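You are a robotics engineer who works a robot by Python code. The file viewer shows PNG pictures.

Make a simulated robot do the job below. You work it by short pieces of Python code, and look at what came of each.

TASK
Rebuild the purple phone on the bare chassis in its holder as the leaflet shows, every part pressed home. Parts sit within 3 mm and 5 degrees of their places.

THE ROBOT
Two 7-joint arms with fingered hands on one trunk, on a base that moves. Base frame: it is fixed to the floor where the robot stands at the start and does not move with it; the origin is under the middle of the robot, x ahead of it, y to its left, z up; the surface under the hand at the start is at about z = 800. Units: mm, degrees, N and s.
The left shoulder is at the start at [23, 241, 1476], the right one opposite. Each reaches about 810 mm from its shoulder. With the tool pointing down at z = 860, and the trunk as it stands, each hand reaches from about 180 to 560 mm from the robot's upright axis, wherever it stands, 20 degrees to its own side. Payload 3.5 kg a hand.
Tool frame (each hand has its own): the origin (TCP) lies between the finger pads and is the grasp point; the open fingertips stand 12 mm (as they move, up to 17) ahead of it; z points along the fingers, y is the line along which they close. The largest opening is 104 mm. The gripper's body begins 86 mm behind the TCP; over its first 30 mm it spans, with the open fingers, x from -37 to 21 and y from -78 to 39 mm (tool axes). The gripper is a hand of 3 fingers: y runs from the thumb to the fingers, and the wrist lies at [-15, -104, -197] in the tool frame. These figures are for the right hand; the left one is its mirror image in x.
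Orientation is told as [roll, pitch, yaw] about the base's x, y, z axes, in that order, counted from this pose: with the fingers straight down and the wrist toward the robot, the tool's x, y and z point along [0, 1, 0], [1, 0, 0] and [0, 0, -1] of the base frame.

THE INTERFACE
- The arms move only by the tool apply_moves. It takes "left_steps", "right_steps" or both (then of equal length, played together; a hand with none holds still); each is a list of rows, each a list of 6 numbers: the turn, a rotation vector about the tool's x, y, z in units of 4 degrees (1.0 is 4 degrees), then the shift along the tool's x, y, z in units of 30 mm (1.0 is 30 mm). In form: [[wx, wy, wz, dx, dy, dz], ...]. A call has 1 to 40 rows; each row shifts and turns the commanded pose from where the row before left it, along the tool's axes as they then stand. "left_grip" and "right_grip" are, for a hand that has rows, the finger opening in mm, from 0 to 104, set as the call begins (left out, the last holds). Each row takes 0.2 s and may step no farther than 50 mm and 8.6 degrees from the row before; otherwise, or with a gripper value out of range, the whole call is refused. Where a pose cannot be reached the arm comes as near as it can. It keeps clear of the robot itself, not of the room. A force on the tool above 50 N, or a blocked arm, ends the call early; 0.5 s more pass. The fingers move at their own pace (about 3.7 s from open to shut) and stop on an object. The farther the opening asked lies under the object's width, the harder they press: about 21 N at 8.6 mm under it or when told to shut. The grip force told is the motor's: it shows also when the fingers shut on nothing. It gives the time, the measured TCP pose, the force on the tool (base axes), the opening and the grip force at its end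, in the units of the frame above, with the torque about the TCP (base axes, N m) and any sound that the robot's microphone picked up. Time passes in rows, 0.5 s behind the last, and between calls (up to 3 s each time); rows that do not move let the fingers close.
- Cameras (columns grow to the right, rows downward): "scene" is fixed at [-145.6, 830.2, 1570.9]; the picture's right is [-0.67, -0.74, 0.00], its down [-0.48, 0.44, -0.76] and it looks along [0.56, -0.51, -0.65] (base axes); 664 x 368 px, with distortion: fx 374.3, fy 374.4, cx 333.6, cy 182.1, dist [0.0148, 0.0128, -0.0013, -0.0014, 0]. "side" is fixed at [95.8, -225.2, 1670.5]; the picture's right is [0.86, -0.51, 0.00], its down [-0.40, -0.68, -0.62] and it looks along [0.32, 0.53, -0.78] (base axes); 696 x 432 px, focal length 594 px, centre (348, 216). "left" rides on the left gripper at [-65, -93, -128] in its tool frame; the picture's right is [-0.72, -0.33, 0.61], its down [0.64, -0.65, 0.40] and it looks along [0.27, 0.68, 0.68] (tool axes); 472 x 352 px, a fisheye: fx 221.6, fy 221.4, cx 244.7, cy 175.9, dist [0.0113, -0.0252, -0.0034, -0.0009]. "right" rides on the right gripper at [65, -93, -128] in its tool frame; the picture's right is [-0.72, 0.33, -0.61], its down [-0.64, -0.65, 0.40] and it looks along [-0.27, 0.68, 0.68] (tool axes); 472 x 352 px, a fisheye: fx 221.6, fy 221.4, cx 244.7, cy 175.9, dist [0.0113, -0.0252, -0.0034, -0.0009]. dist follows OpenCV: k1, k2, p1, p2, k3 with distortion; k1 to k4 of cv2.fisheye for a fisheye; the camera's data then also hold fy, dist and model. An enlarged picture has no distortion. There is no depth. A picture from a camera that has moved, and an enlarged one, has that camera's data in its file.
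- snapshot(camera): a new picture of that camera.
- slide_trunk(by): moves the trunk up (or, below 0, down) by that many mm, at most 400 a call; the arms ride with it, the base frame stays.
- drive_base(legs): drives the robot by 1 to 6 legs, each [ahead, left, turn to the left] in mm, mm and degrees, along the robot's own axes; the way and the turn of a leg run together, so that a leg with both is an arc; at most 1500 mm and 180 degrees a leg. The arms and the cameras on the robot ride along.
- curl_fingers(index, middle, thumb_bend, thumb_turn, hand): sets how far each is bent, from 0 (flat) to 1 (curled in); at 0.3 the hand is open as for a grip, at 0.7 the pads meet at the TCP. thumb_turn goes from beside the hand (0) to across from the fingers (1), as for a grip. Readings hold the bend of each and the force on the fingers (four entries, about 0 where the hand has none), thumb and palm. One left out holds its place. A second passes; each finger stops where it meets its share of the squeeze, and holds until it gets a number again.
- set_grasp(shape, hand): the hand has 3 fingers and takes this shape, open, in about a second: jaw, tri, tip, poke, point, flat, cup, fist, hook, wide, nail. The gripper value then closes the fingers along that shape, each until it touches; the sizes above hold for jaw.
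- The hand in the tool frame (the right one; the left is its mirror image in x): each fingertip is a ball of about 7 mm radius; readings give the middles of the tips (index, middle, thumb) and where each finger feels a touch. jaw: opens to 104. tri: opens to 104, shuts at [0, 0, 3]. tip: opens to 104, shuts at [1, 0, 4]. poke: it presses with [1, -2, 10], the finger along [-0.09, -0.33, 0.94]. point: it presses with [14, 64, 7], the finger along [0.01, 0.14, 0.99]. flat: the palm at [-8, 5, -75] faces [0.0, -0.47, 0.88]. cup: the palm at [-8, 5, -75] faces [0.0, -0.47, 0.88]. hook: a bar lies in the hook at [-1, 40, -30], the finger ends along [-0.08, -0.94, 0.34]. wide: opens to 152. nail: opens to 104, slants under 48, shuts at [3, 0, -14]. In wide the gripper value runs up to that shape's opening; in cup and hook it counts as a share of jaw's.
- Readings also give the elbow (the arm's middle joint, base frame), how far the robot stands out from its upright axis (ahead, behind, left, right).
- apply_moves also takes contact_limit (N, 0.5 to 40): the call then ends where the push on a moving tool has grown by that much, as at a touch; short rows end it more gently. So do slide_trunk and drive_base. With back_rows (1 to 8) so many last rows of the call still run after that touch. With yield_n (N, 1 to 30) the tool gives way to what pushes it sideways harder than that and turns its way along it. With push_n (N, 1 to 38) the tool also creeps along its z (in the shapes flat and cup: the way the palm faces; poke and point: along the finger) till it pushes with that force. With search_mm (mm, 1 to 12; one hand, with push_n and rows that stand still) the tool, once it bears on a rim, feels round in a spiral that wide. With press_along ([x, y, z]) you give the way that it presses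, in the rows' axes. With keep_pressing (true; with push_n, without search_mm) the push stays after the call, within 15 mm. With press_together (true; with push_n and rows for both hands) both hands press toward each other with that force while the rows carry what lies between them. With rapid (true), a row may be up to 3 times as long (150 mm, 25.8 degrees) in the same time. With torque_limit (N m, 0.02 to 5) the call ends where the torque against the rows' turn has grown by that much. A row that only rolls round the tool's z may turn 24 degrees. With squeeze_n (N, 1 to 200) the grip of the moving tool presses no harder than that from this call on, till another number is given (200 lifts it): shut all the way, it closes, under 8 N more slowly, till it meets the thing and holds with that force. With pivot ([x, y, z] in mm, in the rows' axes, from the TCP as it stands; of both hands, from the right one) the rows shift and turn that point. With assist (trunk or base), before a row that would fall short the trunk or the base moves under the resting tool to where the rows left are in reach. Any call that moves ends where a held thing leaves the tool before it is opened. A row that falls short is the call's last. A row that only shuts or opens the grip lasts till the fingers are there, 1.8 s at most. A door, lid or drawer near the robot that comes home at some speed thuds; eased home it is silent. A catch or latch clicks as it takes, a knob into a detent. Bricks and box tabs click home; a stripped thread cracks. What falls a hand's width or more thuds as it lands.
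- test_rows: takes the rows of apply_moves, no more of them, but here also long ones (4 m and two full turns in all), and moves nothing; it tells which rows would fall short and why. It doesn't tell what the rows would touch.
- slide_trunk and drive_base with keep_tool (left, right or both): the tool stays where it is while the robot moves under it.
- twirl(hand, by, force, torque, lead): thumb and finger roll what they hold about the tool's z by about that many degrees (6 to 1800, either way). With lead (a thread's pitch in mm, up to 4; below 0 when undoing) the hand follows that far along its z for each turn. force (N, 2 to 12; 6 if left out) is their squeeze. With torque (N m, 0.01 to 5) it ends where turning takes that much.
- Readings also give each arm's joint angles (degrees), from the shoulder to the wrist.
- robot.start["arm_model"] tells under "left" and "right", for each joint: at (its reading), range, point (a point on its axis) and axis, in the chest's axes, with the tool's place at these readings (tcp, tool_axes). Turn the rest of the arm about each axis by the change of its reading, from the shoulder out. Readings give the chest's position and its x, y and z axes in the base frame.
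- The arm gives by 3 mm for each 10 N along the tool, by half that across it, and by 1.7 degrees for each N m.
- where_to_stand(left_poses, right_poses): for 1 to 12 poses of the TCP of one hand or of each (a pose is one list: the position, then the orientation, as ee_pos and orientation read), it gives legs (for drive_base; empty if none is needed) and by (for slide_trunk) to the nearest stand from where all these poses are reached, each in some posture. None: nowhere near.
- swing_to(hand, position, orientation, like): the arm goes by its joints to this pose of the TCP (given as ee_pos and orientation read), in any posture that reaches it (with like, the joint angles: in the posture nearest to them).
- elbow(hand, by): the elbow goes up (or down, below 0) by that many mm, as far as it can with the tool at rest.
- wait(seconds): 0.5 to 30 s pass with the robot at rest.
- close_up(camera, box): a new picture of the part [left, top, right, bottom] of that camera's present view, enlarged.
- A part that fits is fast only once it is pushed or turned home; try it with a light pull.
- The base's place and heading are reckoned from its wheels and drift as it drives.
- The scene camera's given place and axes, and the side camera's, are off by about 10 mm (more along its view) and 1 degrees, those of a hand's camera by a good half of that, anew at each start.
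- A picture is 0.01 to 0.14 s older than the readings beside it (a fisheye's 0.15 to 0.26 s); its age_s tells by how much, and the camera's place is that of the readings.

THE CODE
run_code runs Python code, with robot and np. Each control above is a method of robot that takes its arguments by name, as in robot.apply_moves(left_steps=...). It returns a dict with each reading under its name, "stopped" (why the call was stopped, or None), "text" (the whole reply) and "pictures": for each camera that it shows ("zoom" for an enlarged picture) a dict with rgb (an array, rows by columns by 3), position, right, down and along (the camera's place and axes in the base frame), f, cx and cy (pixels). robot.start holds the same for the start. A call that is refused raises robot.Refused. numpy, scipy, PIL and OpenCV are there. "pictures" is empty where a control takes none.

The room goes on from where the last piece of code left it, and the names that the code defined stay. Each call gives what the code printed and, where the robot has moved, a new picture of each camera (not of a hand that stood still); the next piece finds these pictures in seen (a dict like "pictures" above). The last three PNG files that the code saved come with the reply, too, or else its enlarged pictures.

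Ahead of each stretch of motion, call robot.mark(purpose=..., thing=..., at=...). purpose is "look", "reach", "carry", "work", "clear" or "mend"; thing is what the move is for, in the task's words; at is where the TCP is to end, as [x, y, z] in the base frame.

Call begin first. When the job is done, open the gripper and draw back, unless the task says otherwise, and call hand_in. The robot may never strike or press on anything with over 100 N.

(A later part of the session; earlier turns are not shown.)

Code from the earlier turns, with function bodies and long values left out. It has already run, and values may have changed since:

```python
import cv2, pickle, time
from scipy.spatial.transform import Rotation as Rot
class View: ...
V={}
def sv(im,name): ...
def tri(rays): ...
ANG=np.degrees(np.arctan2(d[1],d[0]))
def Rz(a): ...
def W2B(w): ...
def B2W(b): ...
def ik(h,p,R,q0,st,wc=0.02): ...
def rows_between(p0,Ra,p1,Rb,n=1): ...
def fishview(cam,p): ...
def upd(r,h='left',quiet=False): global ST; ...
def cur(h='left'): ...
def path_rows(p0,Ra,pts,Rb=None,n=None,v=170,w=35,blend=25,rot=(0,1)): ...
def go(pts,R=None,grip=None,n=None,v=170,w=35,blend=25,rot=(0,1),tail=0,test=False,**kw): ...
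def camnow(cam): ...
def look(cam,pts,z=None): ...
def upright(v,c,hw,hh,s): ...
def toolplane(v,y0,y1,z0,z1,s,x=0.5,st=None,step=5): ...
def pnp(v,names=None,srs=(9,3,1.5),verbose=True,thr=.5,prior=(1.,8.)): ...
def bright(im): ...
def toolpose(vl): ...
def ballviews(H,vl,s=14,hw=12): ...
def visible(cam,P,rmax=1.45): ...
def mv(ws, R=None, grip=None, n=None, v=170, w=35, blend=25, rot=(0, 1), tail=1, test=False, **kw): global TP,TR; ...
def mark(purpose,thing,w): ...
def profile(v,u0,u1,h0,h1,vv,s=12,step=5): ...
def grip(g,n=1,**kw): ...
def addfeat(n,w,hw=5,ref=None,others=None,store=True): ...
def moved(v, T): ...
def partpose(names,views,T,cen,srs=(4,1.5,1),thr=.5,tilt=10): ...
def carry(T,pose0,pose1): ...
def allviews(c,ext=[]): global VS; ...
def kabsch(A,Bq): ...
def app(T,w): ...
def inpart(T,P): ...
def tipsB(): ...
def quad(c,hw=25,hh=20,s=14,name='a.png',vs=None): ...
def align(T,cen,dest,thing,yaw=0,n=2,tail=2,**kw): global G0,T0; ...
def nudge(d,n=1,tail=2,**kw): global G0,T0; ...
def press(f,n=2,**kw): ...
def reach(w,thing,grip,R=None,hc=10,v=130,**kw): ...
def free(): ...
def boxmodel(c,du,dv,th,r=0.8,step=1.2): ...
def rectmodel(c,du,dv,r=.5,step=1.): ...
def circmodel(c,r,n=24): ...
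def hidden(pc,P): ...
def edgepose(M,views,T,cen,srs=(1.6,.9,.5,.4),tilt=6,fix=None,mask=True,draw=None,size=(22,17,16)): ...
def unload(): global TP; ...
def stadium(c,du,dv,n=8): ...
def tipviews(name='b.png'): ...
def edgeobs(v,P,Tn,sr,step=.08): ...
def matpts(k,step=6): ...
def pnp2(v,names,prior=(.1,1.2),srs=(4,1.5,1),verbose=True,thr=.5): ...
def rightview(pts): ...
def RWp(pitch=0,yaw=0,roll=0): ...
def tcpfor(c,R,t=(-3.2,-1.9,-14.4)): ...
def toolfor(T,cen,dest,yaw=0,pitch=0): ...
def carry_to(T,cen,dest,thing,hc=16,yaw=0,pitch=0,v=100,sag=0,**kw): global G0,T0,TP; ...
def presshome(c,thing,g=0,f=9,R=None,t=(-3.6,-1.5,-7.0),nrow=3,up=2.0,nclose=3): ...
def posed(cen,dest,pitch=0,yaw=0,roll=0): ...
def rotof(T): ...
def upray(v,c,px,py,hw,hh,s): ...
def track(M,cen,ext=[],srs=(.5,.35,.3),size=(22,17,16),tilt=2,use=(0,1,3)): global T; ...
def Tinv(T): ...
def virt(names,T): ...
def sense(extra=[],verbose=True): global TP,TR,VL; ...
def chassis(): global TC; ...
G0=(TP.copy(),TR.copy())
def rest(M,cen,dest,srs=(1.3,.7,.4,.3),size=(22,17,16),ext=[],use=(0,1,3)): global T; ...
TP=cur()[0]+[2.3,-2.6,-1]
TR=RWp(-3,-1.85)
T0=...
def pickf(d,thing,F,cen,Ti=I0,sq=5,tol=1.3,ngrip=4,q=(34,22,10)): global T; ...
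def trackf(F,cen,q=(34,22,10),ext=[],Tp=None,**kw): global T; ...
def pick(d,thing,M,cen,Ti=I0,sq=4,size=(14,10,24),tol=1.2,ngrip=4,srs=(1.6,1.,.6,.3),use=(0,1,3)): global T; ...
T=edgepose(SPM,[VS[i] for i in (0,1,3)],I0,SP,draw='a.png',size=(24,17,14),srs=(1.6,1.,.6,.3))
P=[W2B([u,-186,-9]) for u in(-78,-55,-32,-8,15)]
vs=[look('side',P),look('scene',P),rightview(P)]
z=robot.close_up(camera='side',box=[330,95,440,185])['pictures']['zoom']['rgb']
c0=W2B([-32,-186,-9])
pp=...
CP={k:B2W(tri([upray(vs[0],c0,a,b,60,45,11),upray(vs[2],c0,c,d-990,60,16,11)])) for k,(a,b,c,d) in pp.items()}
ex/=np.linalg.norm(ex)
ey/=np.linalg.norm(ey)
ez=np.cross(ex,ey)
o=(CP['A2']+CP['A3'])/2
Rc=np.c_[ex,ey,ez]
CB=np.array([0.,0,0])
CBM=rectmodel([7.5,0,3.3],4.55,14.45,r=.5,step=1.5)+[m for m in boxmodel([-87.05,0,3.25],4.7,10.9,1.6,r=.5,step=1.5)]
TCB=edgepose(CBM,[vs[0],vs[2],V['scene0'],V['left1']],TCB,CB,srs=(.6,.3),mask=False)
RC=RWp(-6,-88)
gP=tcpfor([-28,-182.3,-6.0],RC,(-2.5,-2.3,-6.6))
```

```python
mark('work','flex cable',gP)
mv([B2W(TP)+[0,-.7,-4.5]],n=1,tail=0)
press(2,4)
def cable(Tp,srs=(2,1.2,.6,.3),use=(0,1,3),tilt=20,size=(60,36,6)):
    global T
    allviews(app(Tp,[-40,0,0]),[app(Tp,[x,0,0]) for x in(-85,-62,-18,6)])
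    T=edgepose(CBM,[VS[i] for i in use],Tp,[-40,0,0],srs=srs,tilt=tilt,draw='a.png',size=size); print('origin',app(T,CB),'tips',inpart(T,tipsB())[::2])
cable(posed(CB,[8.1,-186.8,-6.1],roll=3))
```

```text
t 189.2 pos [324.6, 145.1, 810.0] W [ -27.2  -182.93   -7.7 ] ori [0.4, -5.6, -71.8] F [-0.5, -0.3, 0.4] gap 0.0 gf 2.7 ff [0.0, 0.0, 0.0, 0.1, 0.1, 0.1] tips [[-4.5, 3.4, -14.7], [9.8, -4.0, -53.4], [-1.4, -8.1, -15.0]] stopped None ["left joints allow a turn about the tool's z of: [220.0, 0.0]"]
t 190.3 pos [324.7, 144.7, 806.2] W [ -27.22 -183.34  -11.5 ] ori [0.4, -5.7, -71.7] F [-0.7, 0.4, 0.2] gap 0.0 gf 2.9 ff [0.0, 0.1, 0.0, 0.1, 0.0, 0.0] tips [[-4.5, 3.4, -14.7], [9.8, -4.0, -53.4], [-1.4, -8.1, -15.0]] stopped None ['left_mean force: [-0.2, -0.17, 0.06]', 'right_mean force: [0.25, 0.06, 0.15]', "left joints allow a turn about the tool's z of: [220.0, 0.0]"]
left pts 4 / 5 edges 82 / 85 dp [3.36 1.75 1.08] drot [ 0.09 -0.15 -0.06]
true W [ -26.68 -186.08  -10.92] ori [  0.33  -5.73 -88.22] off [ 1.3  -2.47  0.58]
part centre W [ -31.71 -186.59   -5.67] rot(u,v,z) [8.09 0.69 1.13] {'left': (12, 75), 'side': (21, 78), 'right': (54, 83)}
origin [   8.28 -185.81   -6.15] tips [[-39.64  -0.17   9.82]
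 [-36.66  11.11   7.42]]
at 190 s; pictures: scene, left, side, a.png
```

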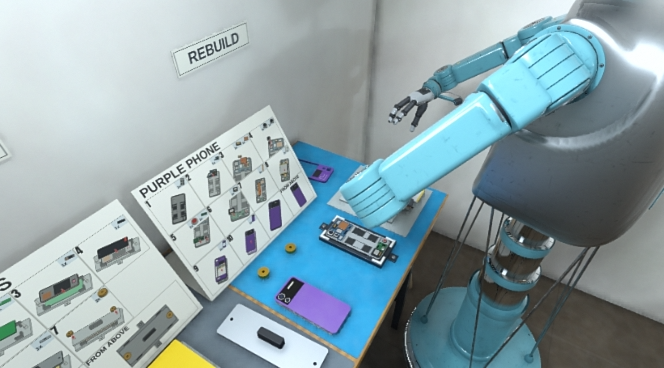

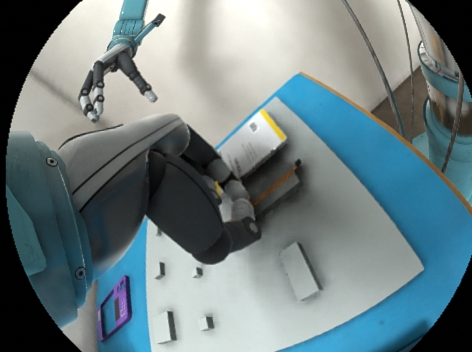

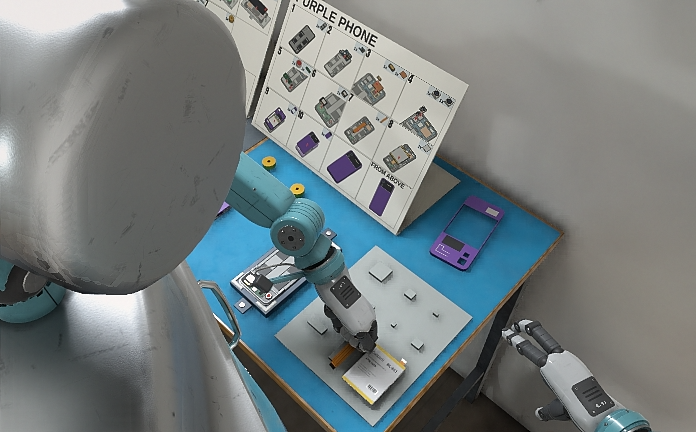

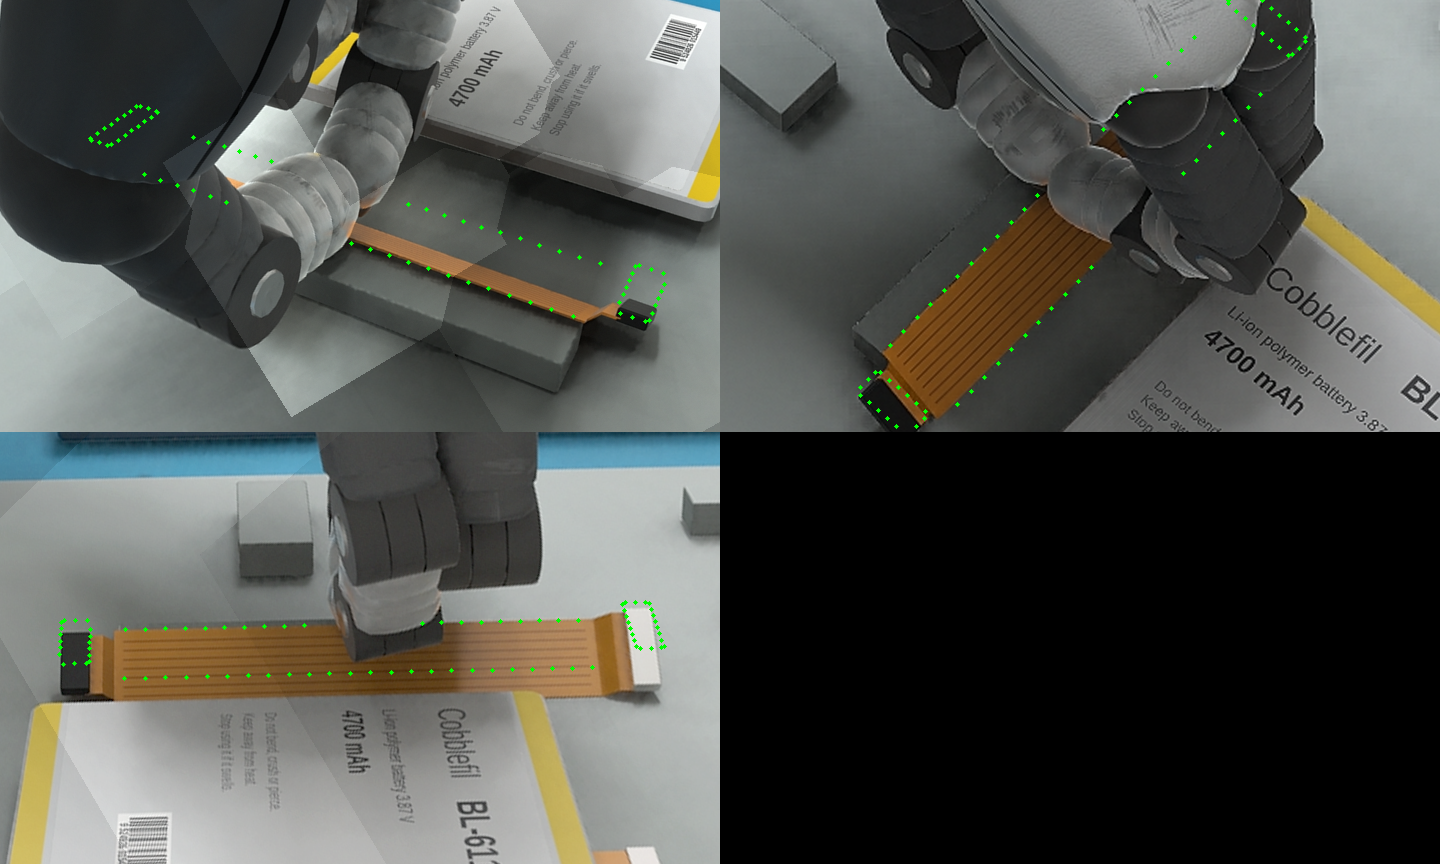

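```python
press(3,4)
cable(posed(CB,[8.1,-186.8,-6.3],roll=5))
```

```text
t 191.4 pos [324.0, 144.2, 803.6] W [ -28.03 -183.62  -14.1 ] ori [0.4, -5.7, -71.7] F [-1.2, 0.5, 3.1] gap 0.0 gf 2.6 ff [0.0, 0.0, 0.0, 0.0, 5.5, 0.0] tips [[-3.9, 3.8, -14.4], [9.8, -4.0, -53.4], [-1.7, -7.8, -15.7]] stopped None ['left_mean force: [-0.18, 0.07, 1.07]', 'left_touch: [-, -, [-2.3, -5.3, -11.1]]', 'right_mean force: [0.03, -0.07, 0.29]', "left joints allow a turn about the tool's z of: [220.0, 0.0]"]
left pts 3 / 4 edges 66 / 83 dp [1.25 1.57 0.58] drot [ 0.1  -0.15 -0.09]
true W [ -26.59 -186.28  -14.91] ori [  0.43  -5.73 -88.26] off [ 2.14 -2.13 -0.8 ]
part centre W [ -31.69 -187.83   -6.94] rot(u,v,z) [ 8.58 -0.1   0.14] {'left': (35, 75), 'side': (46, 77), 'right': (73, 82)}
origin [   8.31 -187.73   -6.87] tips [[-38.83   0.09   6.77]
 [-36.97  11.71   5.17]]
at 191 s; pictures: scene, side, a.png
```

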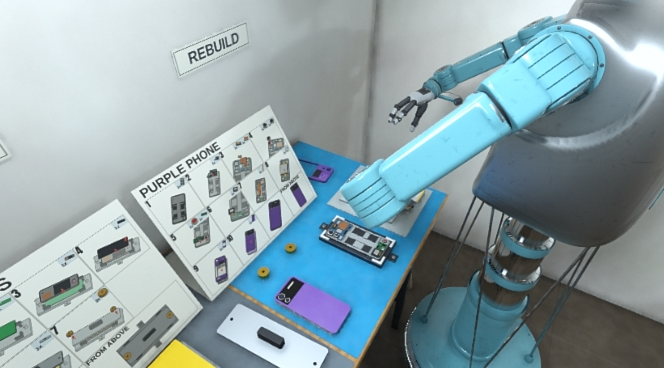

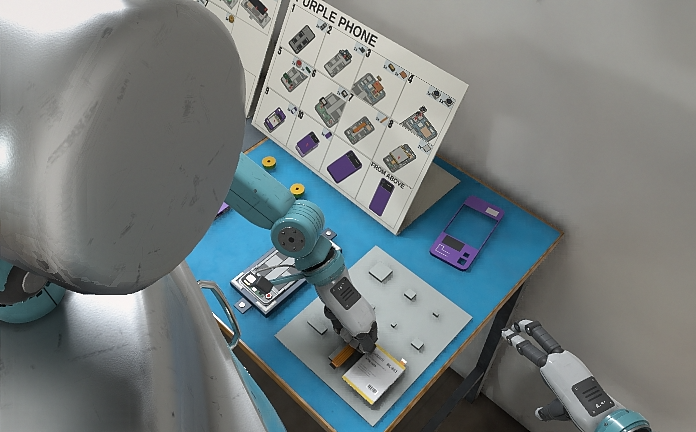

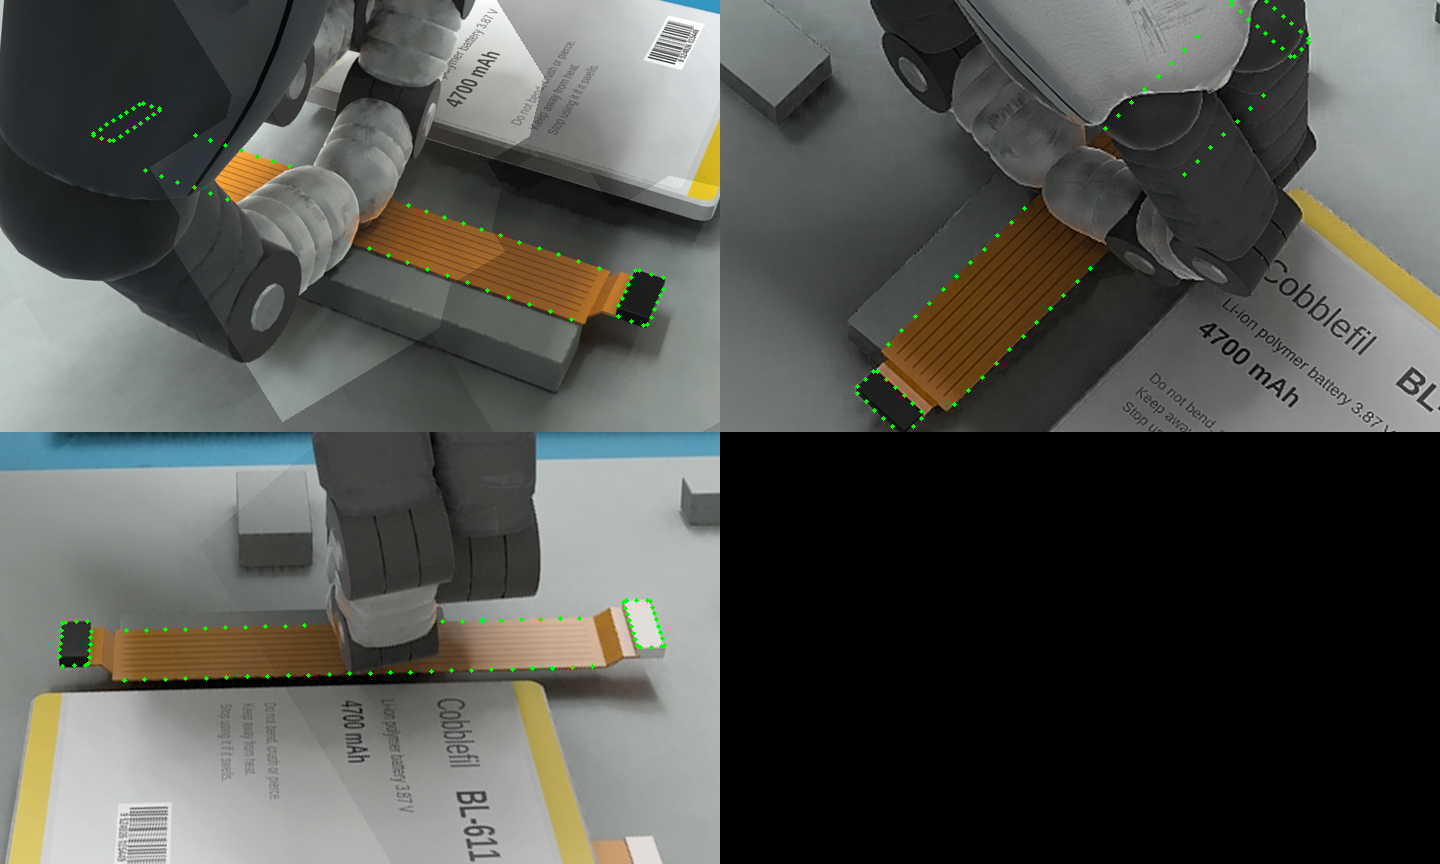

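```python
g=B2W(TP)+[0,11,0]; mark('work','flex cable',g)
mv([g],n=4,tail=2,push_n=2.5)
cable(posed(CB,[8.2,-177.5,-6.1]),srs=(3,2,1.2,.6,.3))
```

```text
t 192.8 pos [321.5, 155.0, 803.2] W [ -27.34 -172.56  -14.5 ] ori [0.4, -5.7, -71.7] F [-0.4, -0.5, 2.2] gap 0.0 gf 3.6 ff [0.0, 0.0, 0.0, 0.1, 0.1, 0.1] tips [[-3.9, 3.8, -14.4], [9.8, -4.0, -53.4], [-1.8, -7.7, -15.8]] stopped None ['left_mean force: [0.24, -0.37, 2.87]', 'right_mean force: [0.52, -0.87, 0.08]', "left joints allow a turn about the tool's z of: [220.0, 0.0]"]
left pts 5 / 5 edges 73 / 93 dp [ 1.73  1.84 -0.61] drot [0.05 0.   0.05]
true W [ -26.75 -175.43  -14.48] ori [  0.27  -5.72 -88.19] off [ 1.39 -2.59  0.02]
part centre W [ -32.03 -178.98   -6.05] rot(u,v,z) [-0.05 -0.01 -0.04] {'left': (36, 75), 'side': (53, 77), 'right': (76, 82)}
origin [   7.97 -179.01   -6.04] tips [[-38.61   1.08   6.26]
 [-36.89  12.72   6.52]]
at 193 s; pictures: scene, left, side, a.png
```

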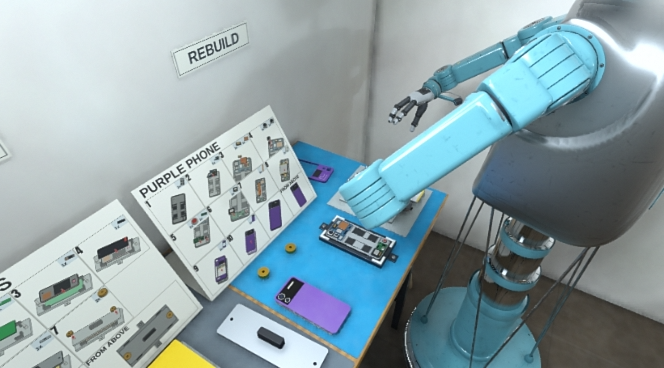

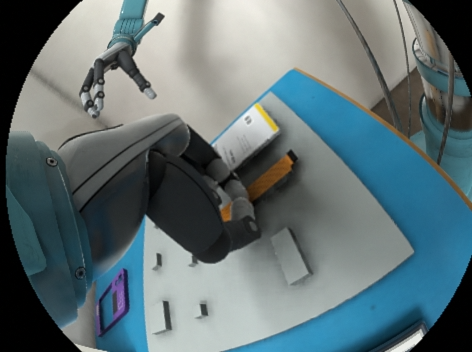

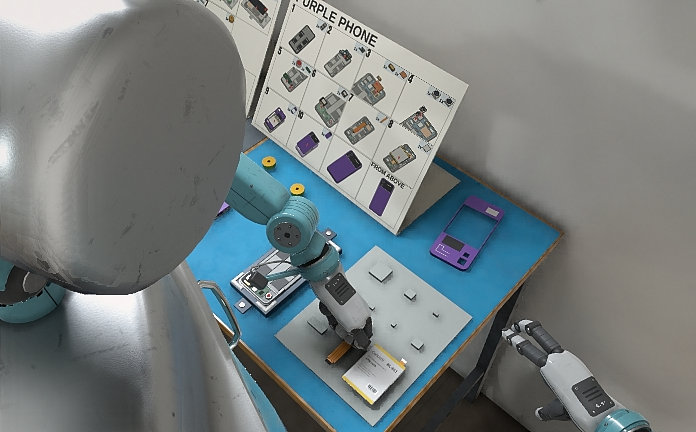

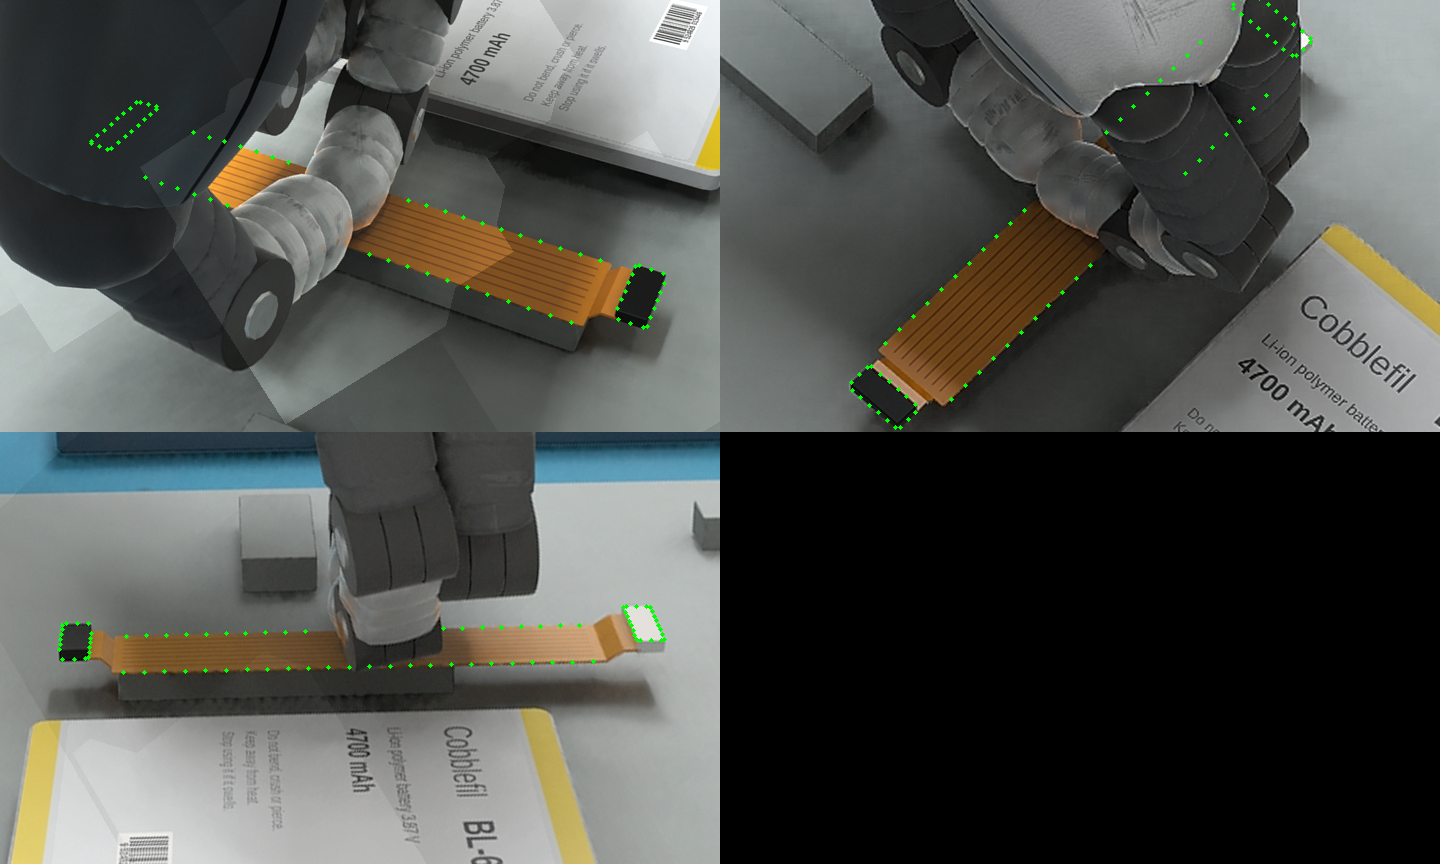

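```python
TCB=T
RC=RWp(-1,-87)
gC=tcpfor(app(TCB,[-5.8,0,0]),RC,(-3.0,-.9,-11.1)); print(gC)
TP=TP-[0,0,.7]; a=B2W(TP); w=gC+[0,0,8]
mark('reach','flex cable',w)
mv([a+[3,-.3,4]],n=1,tail=0)
mv([[a[0]+15,w[1],w[2]+1.5],w],RC,grip=20,n=4,blend=5,tail=2)
cable(TCB,srs=(1.2,.6,.3)); gC=tcpfor(app(T,[-5.8,0,0]),TR,(-3.0,-.9,-11.1)); print(gC-B2W(TP))
```

```text
[   5.22 -179.94  -17.12]
t 193.3 pos [323.3, 154.3, 805.6] W [ -25.81 -173.74  -12.1 ] ori [0.4, -5.6, -71.7] F [0.3, -0.8, 0.3] gap 0.0 gf 3.2 ff [0.1, 0.0, 0.0, 0.0, 0.0, 0.1] tips [[-3.9, 3.8, -14.4], [9.8, -4.0, -53.4], [-1.8, -7.7, -15.8]] stopped None ["left joints allow a turn about the tool's z of: [220.0, 0.0]"]
t 194.6 pos [353.4, 158.5, 808.2] W [   4.23 -178.33   -9.5 ] ori [0.0, -1.2, -70.6] F [0.1, -0.9, 0.7] gap 20.2 gf 0.0 ff [0.1, 0.0, 0.0, 0.1, 0.0, 0.0] tips [[-1.9, 18.3, -13.6], [8.6, -4.5, -46.9], [-2.2, -17.2, -14.6]] stopped None ['left_mean force: [0.14, 0.53, -0.46]', 'right_mean force: [0.31, 0.09, 0.3]', "left joints allow a turn about the tool's z of: [180.0, -130.0]"]
left pts 6 / 7 edges 81 / 82 dp [0.44 1.08 0.26] drot [ 0.13 -0.09  0.04]
true W [   3.73 -179.84   -9.61] ori [ -0.05  -1.25 -86.92] off [-0.04 -1.59 -0.11]
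part centre W [ -31.74 -178.9    -6.04] rot(u,v,z) [ 0.09 -0.   -0.01] {'left': (66, 81), 'side': (79, 87), 'right': (58, 60)}
origin [   8.26 -178.91   -6.04] tips [[ -5.44 -18.99  10.45]
 [ -7.65  16.46  10.62]]
[ 1.77 -0.05 -7.51]
at 195 s; pictures: scene, left, side, a.png
```

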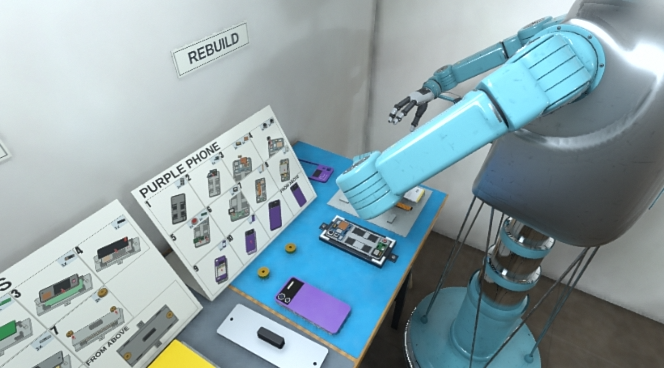

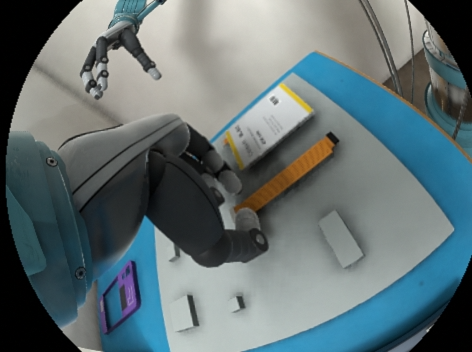

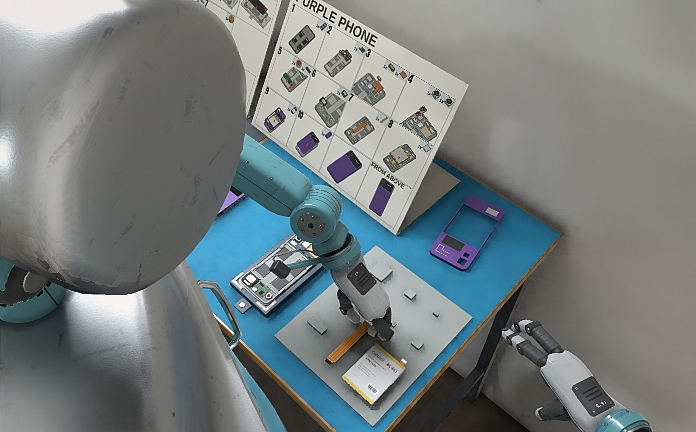

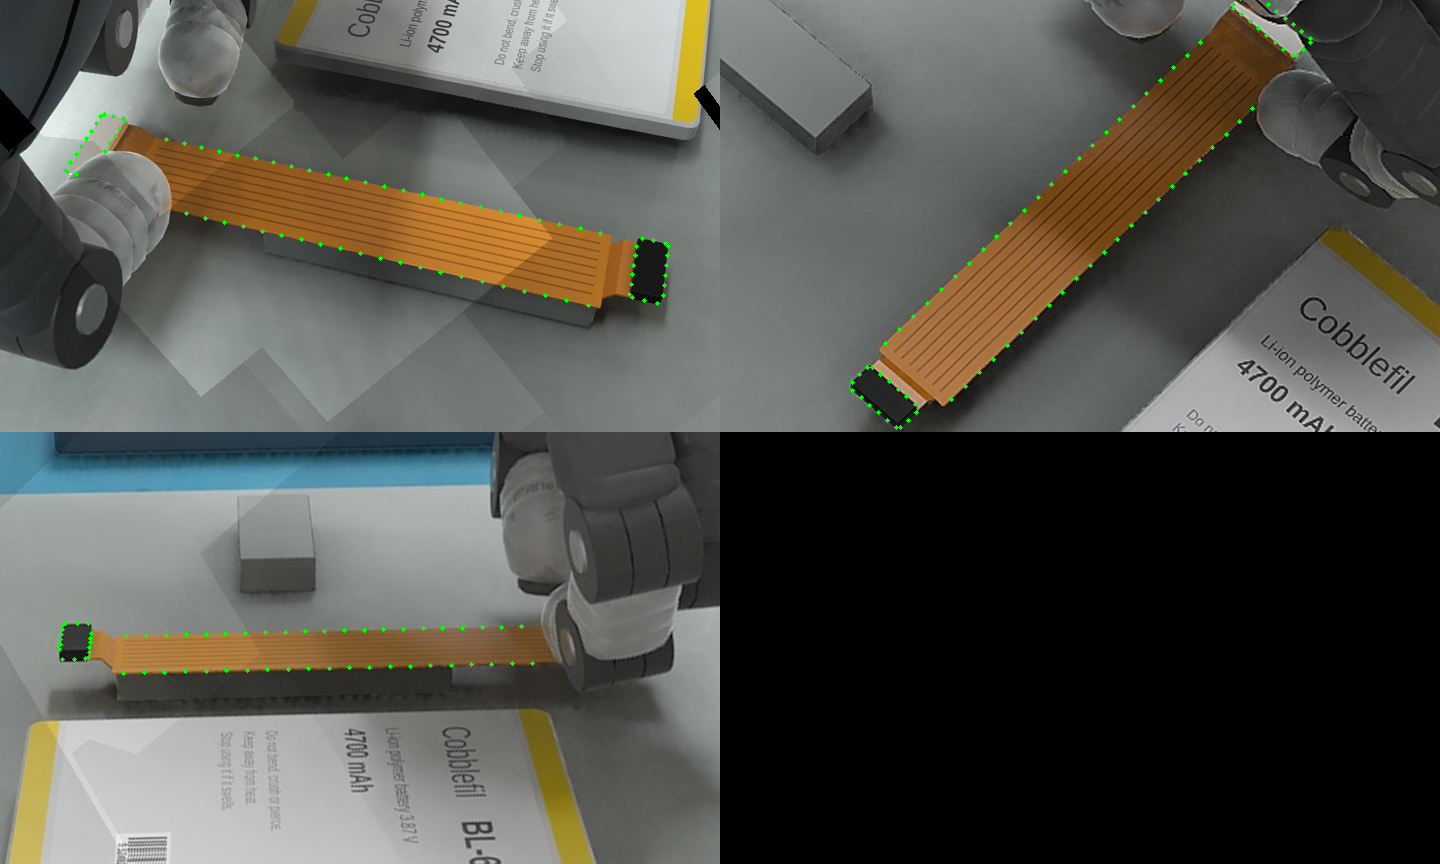

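```python
TCB=T
g=B2W(TP)+[1.0,0,-7.4]; mark('reach','flex cable',g)
mv([g],n=3,tail=2)
cable(TCB,srs=(1.2,.6,.3)); quad(app(T,[-6,0,0]),26,18,13,'b.png')
```

```text
t 195.7 pos [351.8, 159.1, 800.3] W [   2.87 -177.29  -17.4 ] ori [0.0, -1.2, -70.5] F [0.6, -0.2, -0.1] gap 20.2 gf 0.0 ff [0.1, 0.0, 0.0, 0.0, 0.1, 0.1] tips [[-1.9, 18.3, -13.6], [8.6, -4.5, -46.9], [-2.2, -17.2, -14.6]] stopped None ['left_mean force: [0.11, -0.33, -0.23]', 'right_mean force: [0.03, -0.15, 0.25]', "left joints allow a turn about the tool's z of: [180.0, 0.0]"]
left pts 5 / 6 edges 78 / 78 dp [1.68 1.62 0.12] drot [ 0.17 -0.11 -0.01]
true W [   4.18 -179.89  -17.29] ori [ -0.08  -1.25 -86.95] off [ 2.   -2.11  0.11]
part centre W [ -31.74 -178.93   -6.03] rot(u,v,z) [ 0.09  0.03 -0.06] {'left': (74, 85), 'side': (73, 88), 'right': (64, 82)}
origin [   8.26 -178.97   -6.05] tips [[ -4.98 -18.99   2.79]
 [ -7.2   16.45   2.96]]
at 196 s; pictures: scene, left, side, a.png, b.png
```

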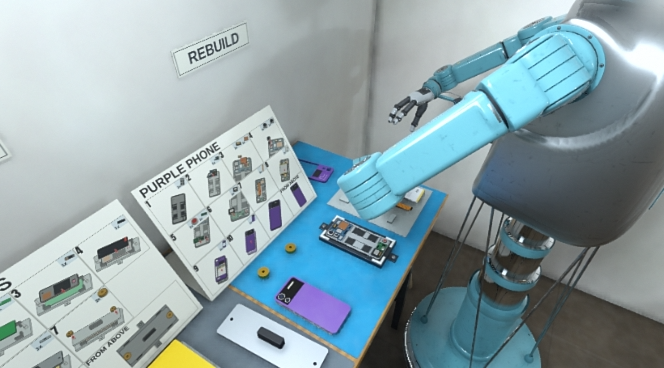

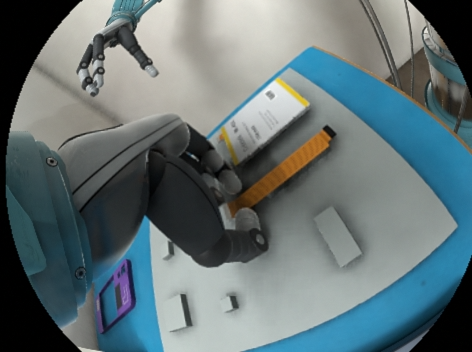

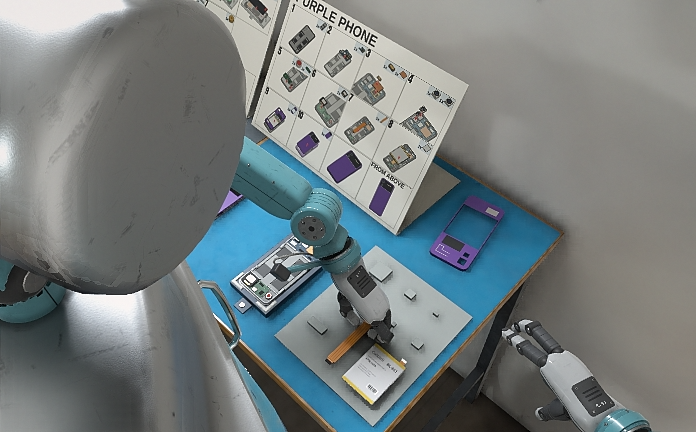

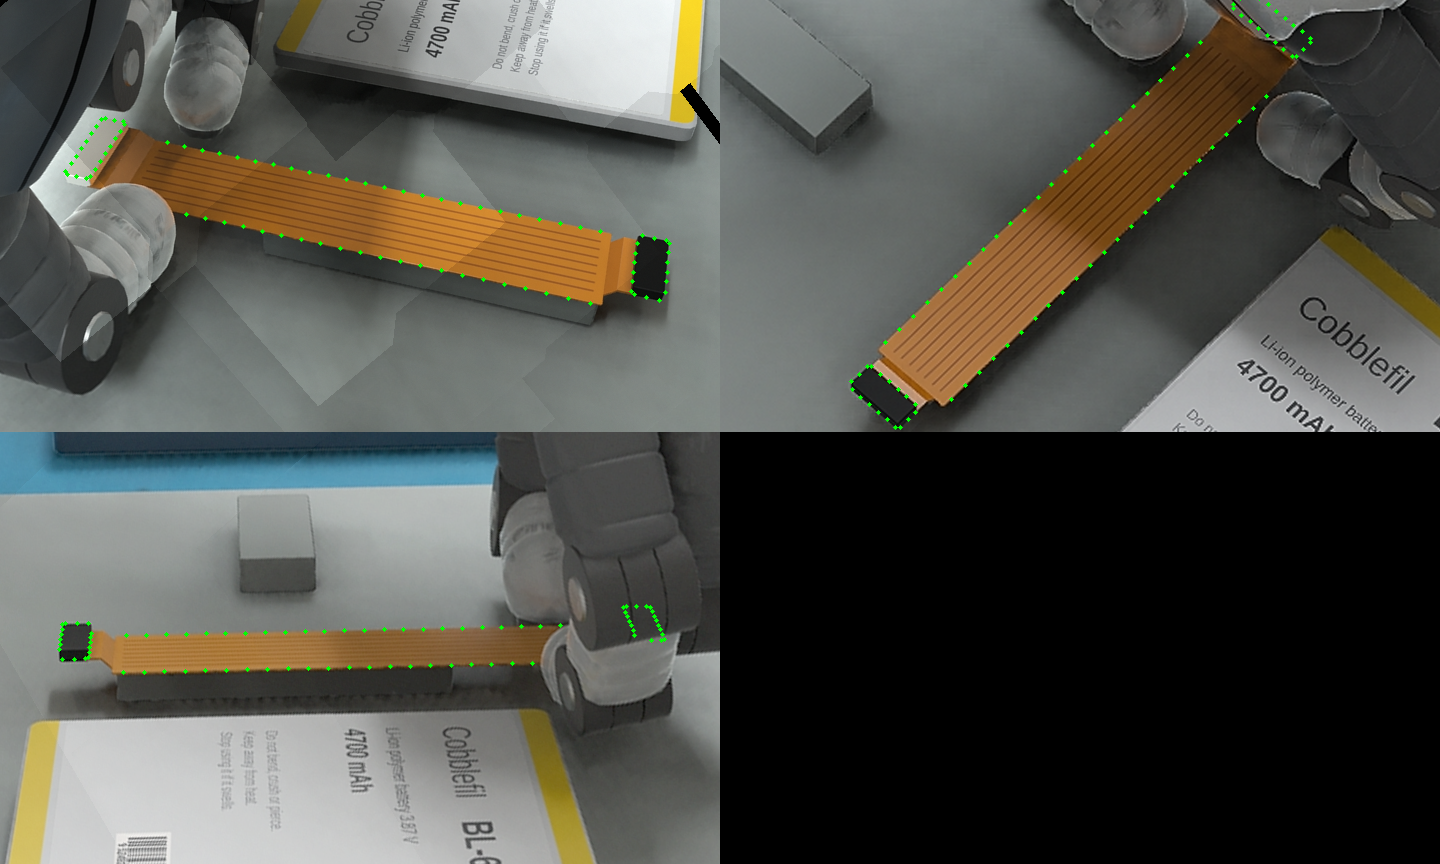

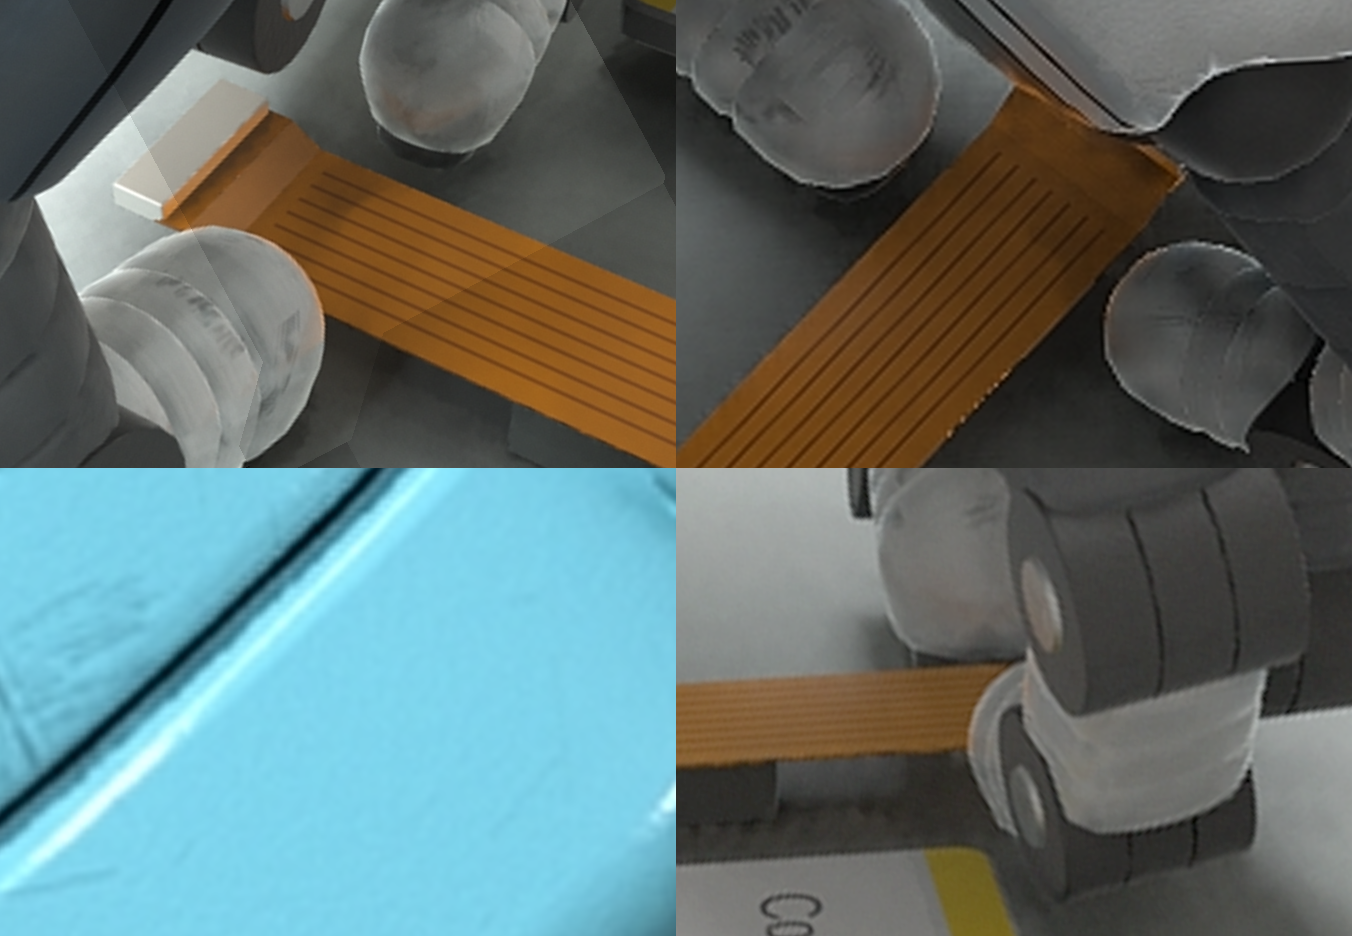

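```python
grip(0,4,squeeze_n=4)
cable(TCB,srs=(4,2,1.2,.6,.3)); quad(app(TCB,[-6,0,0]),26,18,13,'b.png')
```

```text
t 197.3 pos [351.9, 159.1, 800.6] W [   2.96 -177.32  -17.1 ] ori [0.0, -1.2, -70.6] F [0.8, 0.0, 1.2] gap 7.4 gf 3.6 ff [2.9, 0.0, 0.0, 0.0, 5.1, 0.0] tips [[-3.1, 8.5, -14.8], [9.1, -2.5, -53.9], [-3.3, -13.4, -16.5]] stopped None ['left_mean force: [-0.11, -0.12, 0.58]', 'left_touch: [[-2.1, 4.3, -9.2], -, [-1.0, -10.7, -8.7]]', 'right_mean force: [-0.27, -0.06, -0.02]', "left joints allow a turn about the tool's z of: [180.0, 0.0]"]
left pts 5 / 6 edges 78 / 79 dp [1.53 1.46 0.14] drot [ 0.18 -0.13 -0.02]
true W [   4.08 -179.99  -16.99] ori [ -0.07  -1.23 -86.97] off [ 1.83 -2.24  0.11]
part centre W [ -32.43 -177.27   -4.56] rot(u,v,z) [-2.84  4.27  0.96] {'left': (70, 78), 'side': (65, 80), 'right': (54, 71)}
origin [   7.45 -176.6    -7.54] tips [[ -6.61 -11.86   4.47]
 [ -7.69   9.97   6.71]]
at 197 s; pictures: scene, left, side, a.png, b.png
```

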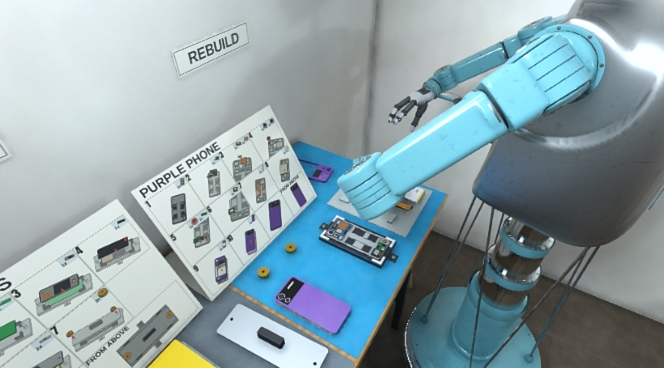

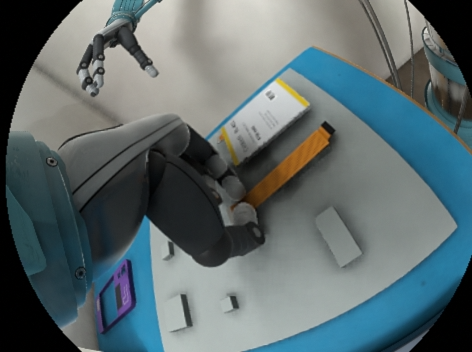

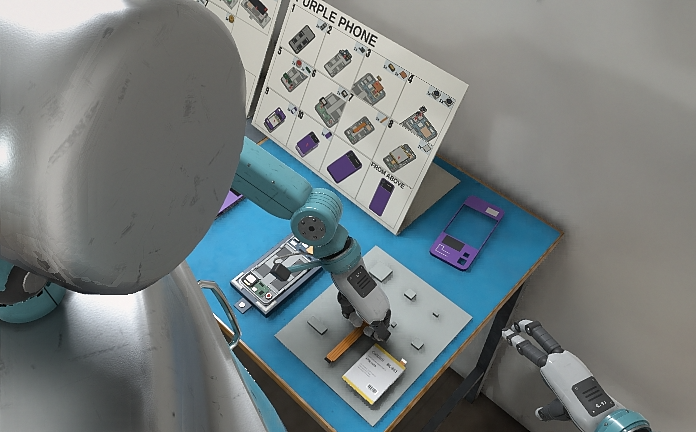

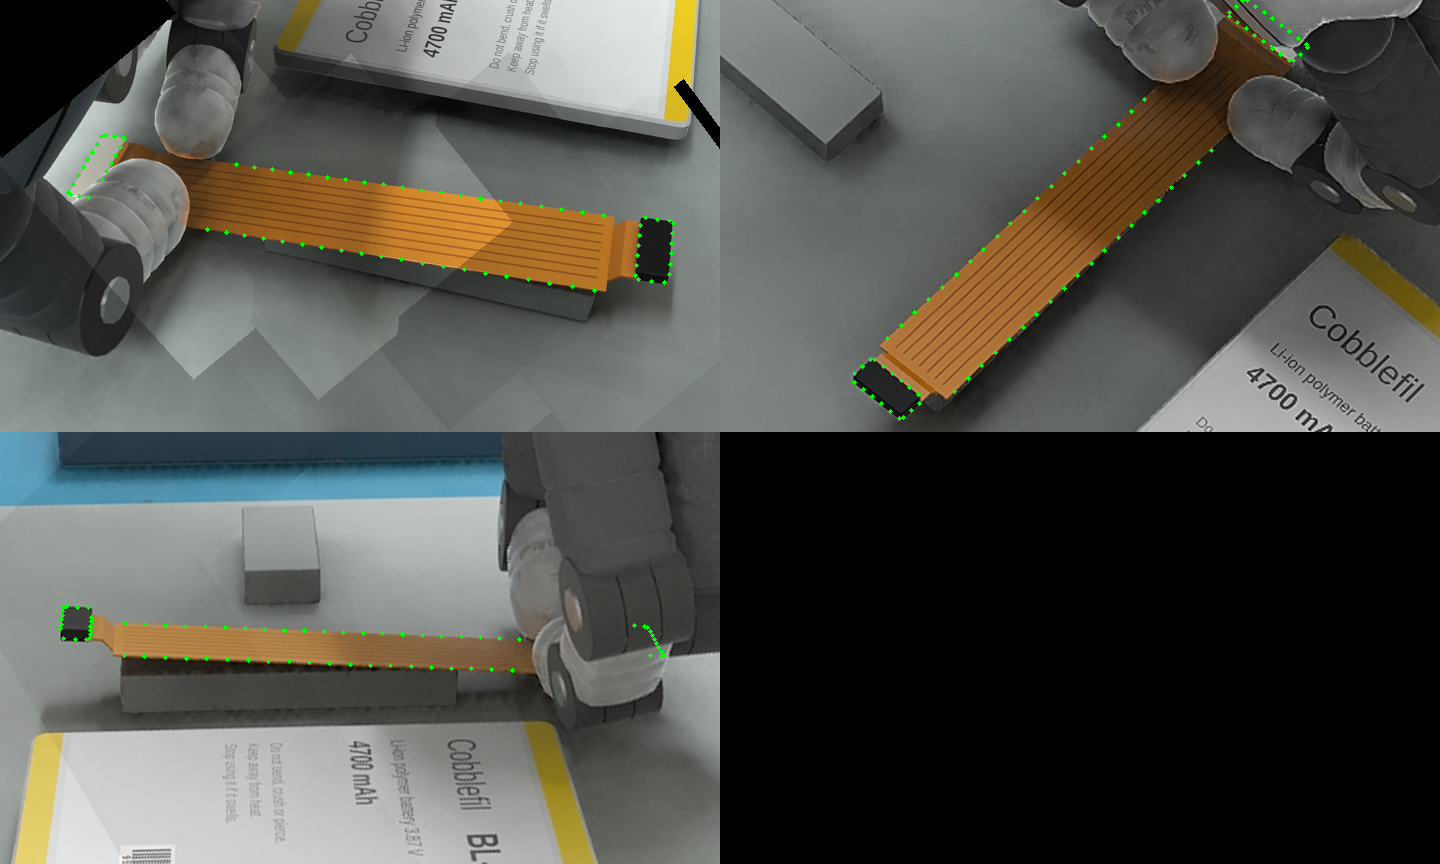

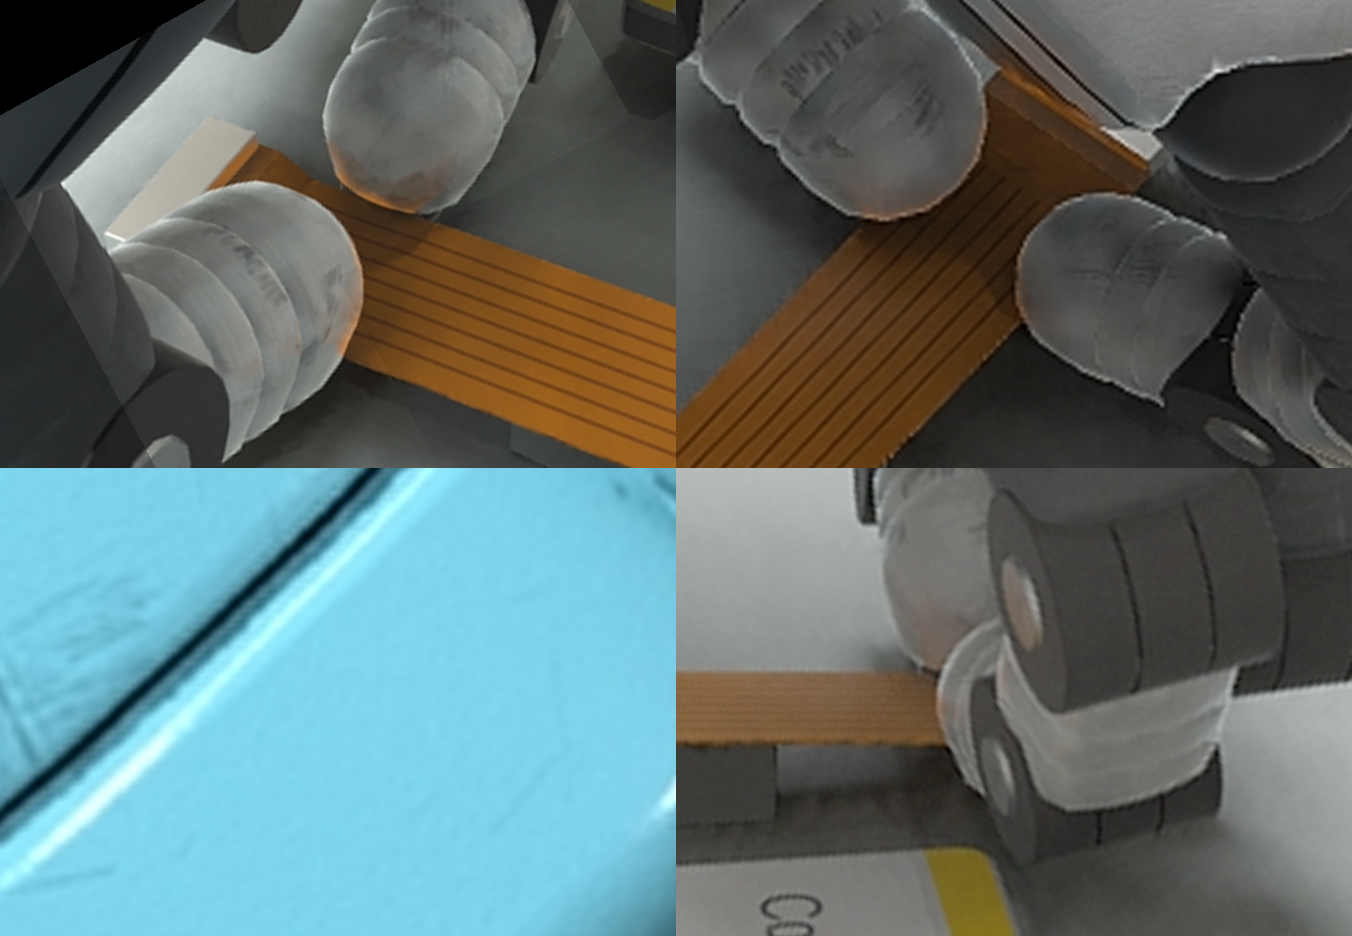

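```python
mark('carry','flex cable',B2W(TP)+[0,3,14])
nudge([0,3,14],n=3,tail=2)
Tp=carry(T0,G0,(TP,TR))
allviews(app(Tp,[-40,0,0]),[app(Tp,[x,0,0]) for x in(-85,-62,-18,6)])
import io,contextlib
def cfit(Tp,use=(0,1,3),pv=[-7,0,0],ps=np.arange(-14,6,2.),ys=np.arange(-6,7,2.)):
    global T
    X=W2B(np.array([[x,y,0] for x in np.linspace(-79,-18,14) for y in(-6.5,0,6.5)])); best=None; c=W2B(app(Tp,pv))
    for p in ps:
        for y in ys:
            dR=Rz(ANG+y)@Rot.from_euler('y',p,degrees=True).as_matrix()@Rz(-ANG); Tq=(dR@Tp[0],dR@(Tp[1]-c)+c); sc=0
            for i in use:
                im=VS[i].sample((X@Tq[0].T+Tq[1])[None]).astype(float)[0]; sc+=((im[:,0]-im[:,2])/(im.sum(1)+20)>.1).sum()
            if best is None or sc>best[0]: best=(sc,Tq,p,y)
    print(best[0],best[2:])
    T=edgepose(CBM,[VS[i] for i in use],best[1],[-40,0,0],srs=(2,1.2,.6,.3),tilt=20,draw='a.png',size=(60,36,6)); print('origin',app(T,CB),'tips',inpart(T,tipsB())[::2])
cfit(carry(T0,G0,(TP,TR)))
```

```text
t 198.4 pos [350.7, 161.8, 816.5] W [   2.59 -174.39   -1.2 ] ori [0.0, -1.2, -70.6] F [0.5, 0.2, -0.4] gap 7.0 gf 4.4 ff [3.4, 0.0, 0.0, 0.0, 6.2, 0.0] tips [[-3.1, 8.5, -14.8], [8.9, -3.5, -54.8], [-2.2, -12.5, -16.1]] stopped None ['left_mean force: [-0.41, 0.28, 0.04]', 'left_touch: [[-1.9, 3.8, -9.5], -, [-3.7, -10.0, -8.6]]', 'right_mean force: [0.26, -0.16, 0.33]', "left joints allow a turn about the tool's z of: [180.0, -140.0]"]
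left pts 9 / 9 edges 93 / 96 dp [ 1.87  1.68 -1.54] drot [ 0.17 -0.08  0.03]
true W [   4.19 -176.64   -3.55] ori [  0.    -1.26 -86.94] off [ 2.18 -1.69 -2.35]
126 (np.float64(-2.0), np.float64(0.0))
part centre W [ -32.53 -173.13    8.05] rot(u,v,z) [-2.95  2.25  0.63] {'left': (55, 77), 'side': (68, 80), 'right': (49, 69)}
origin [   7.44 -172.69    6.48] tips [[ -6.23 -12.44   4.08]
 [ -6.25   8.54   6.  ]]
at 198 s; pictures: scene, left, side, a.png
```

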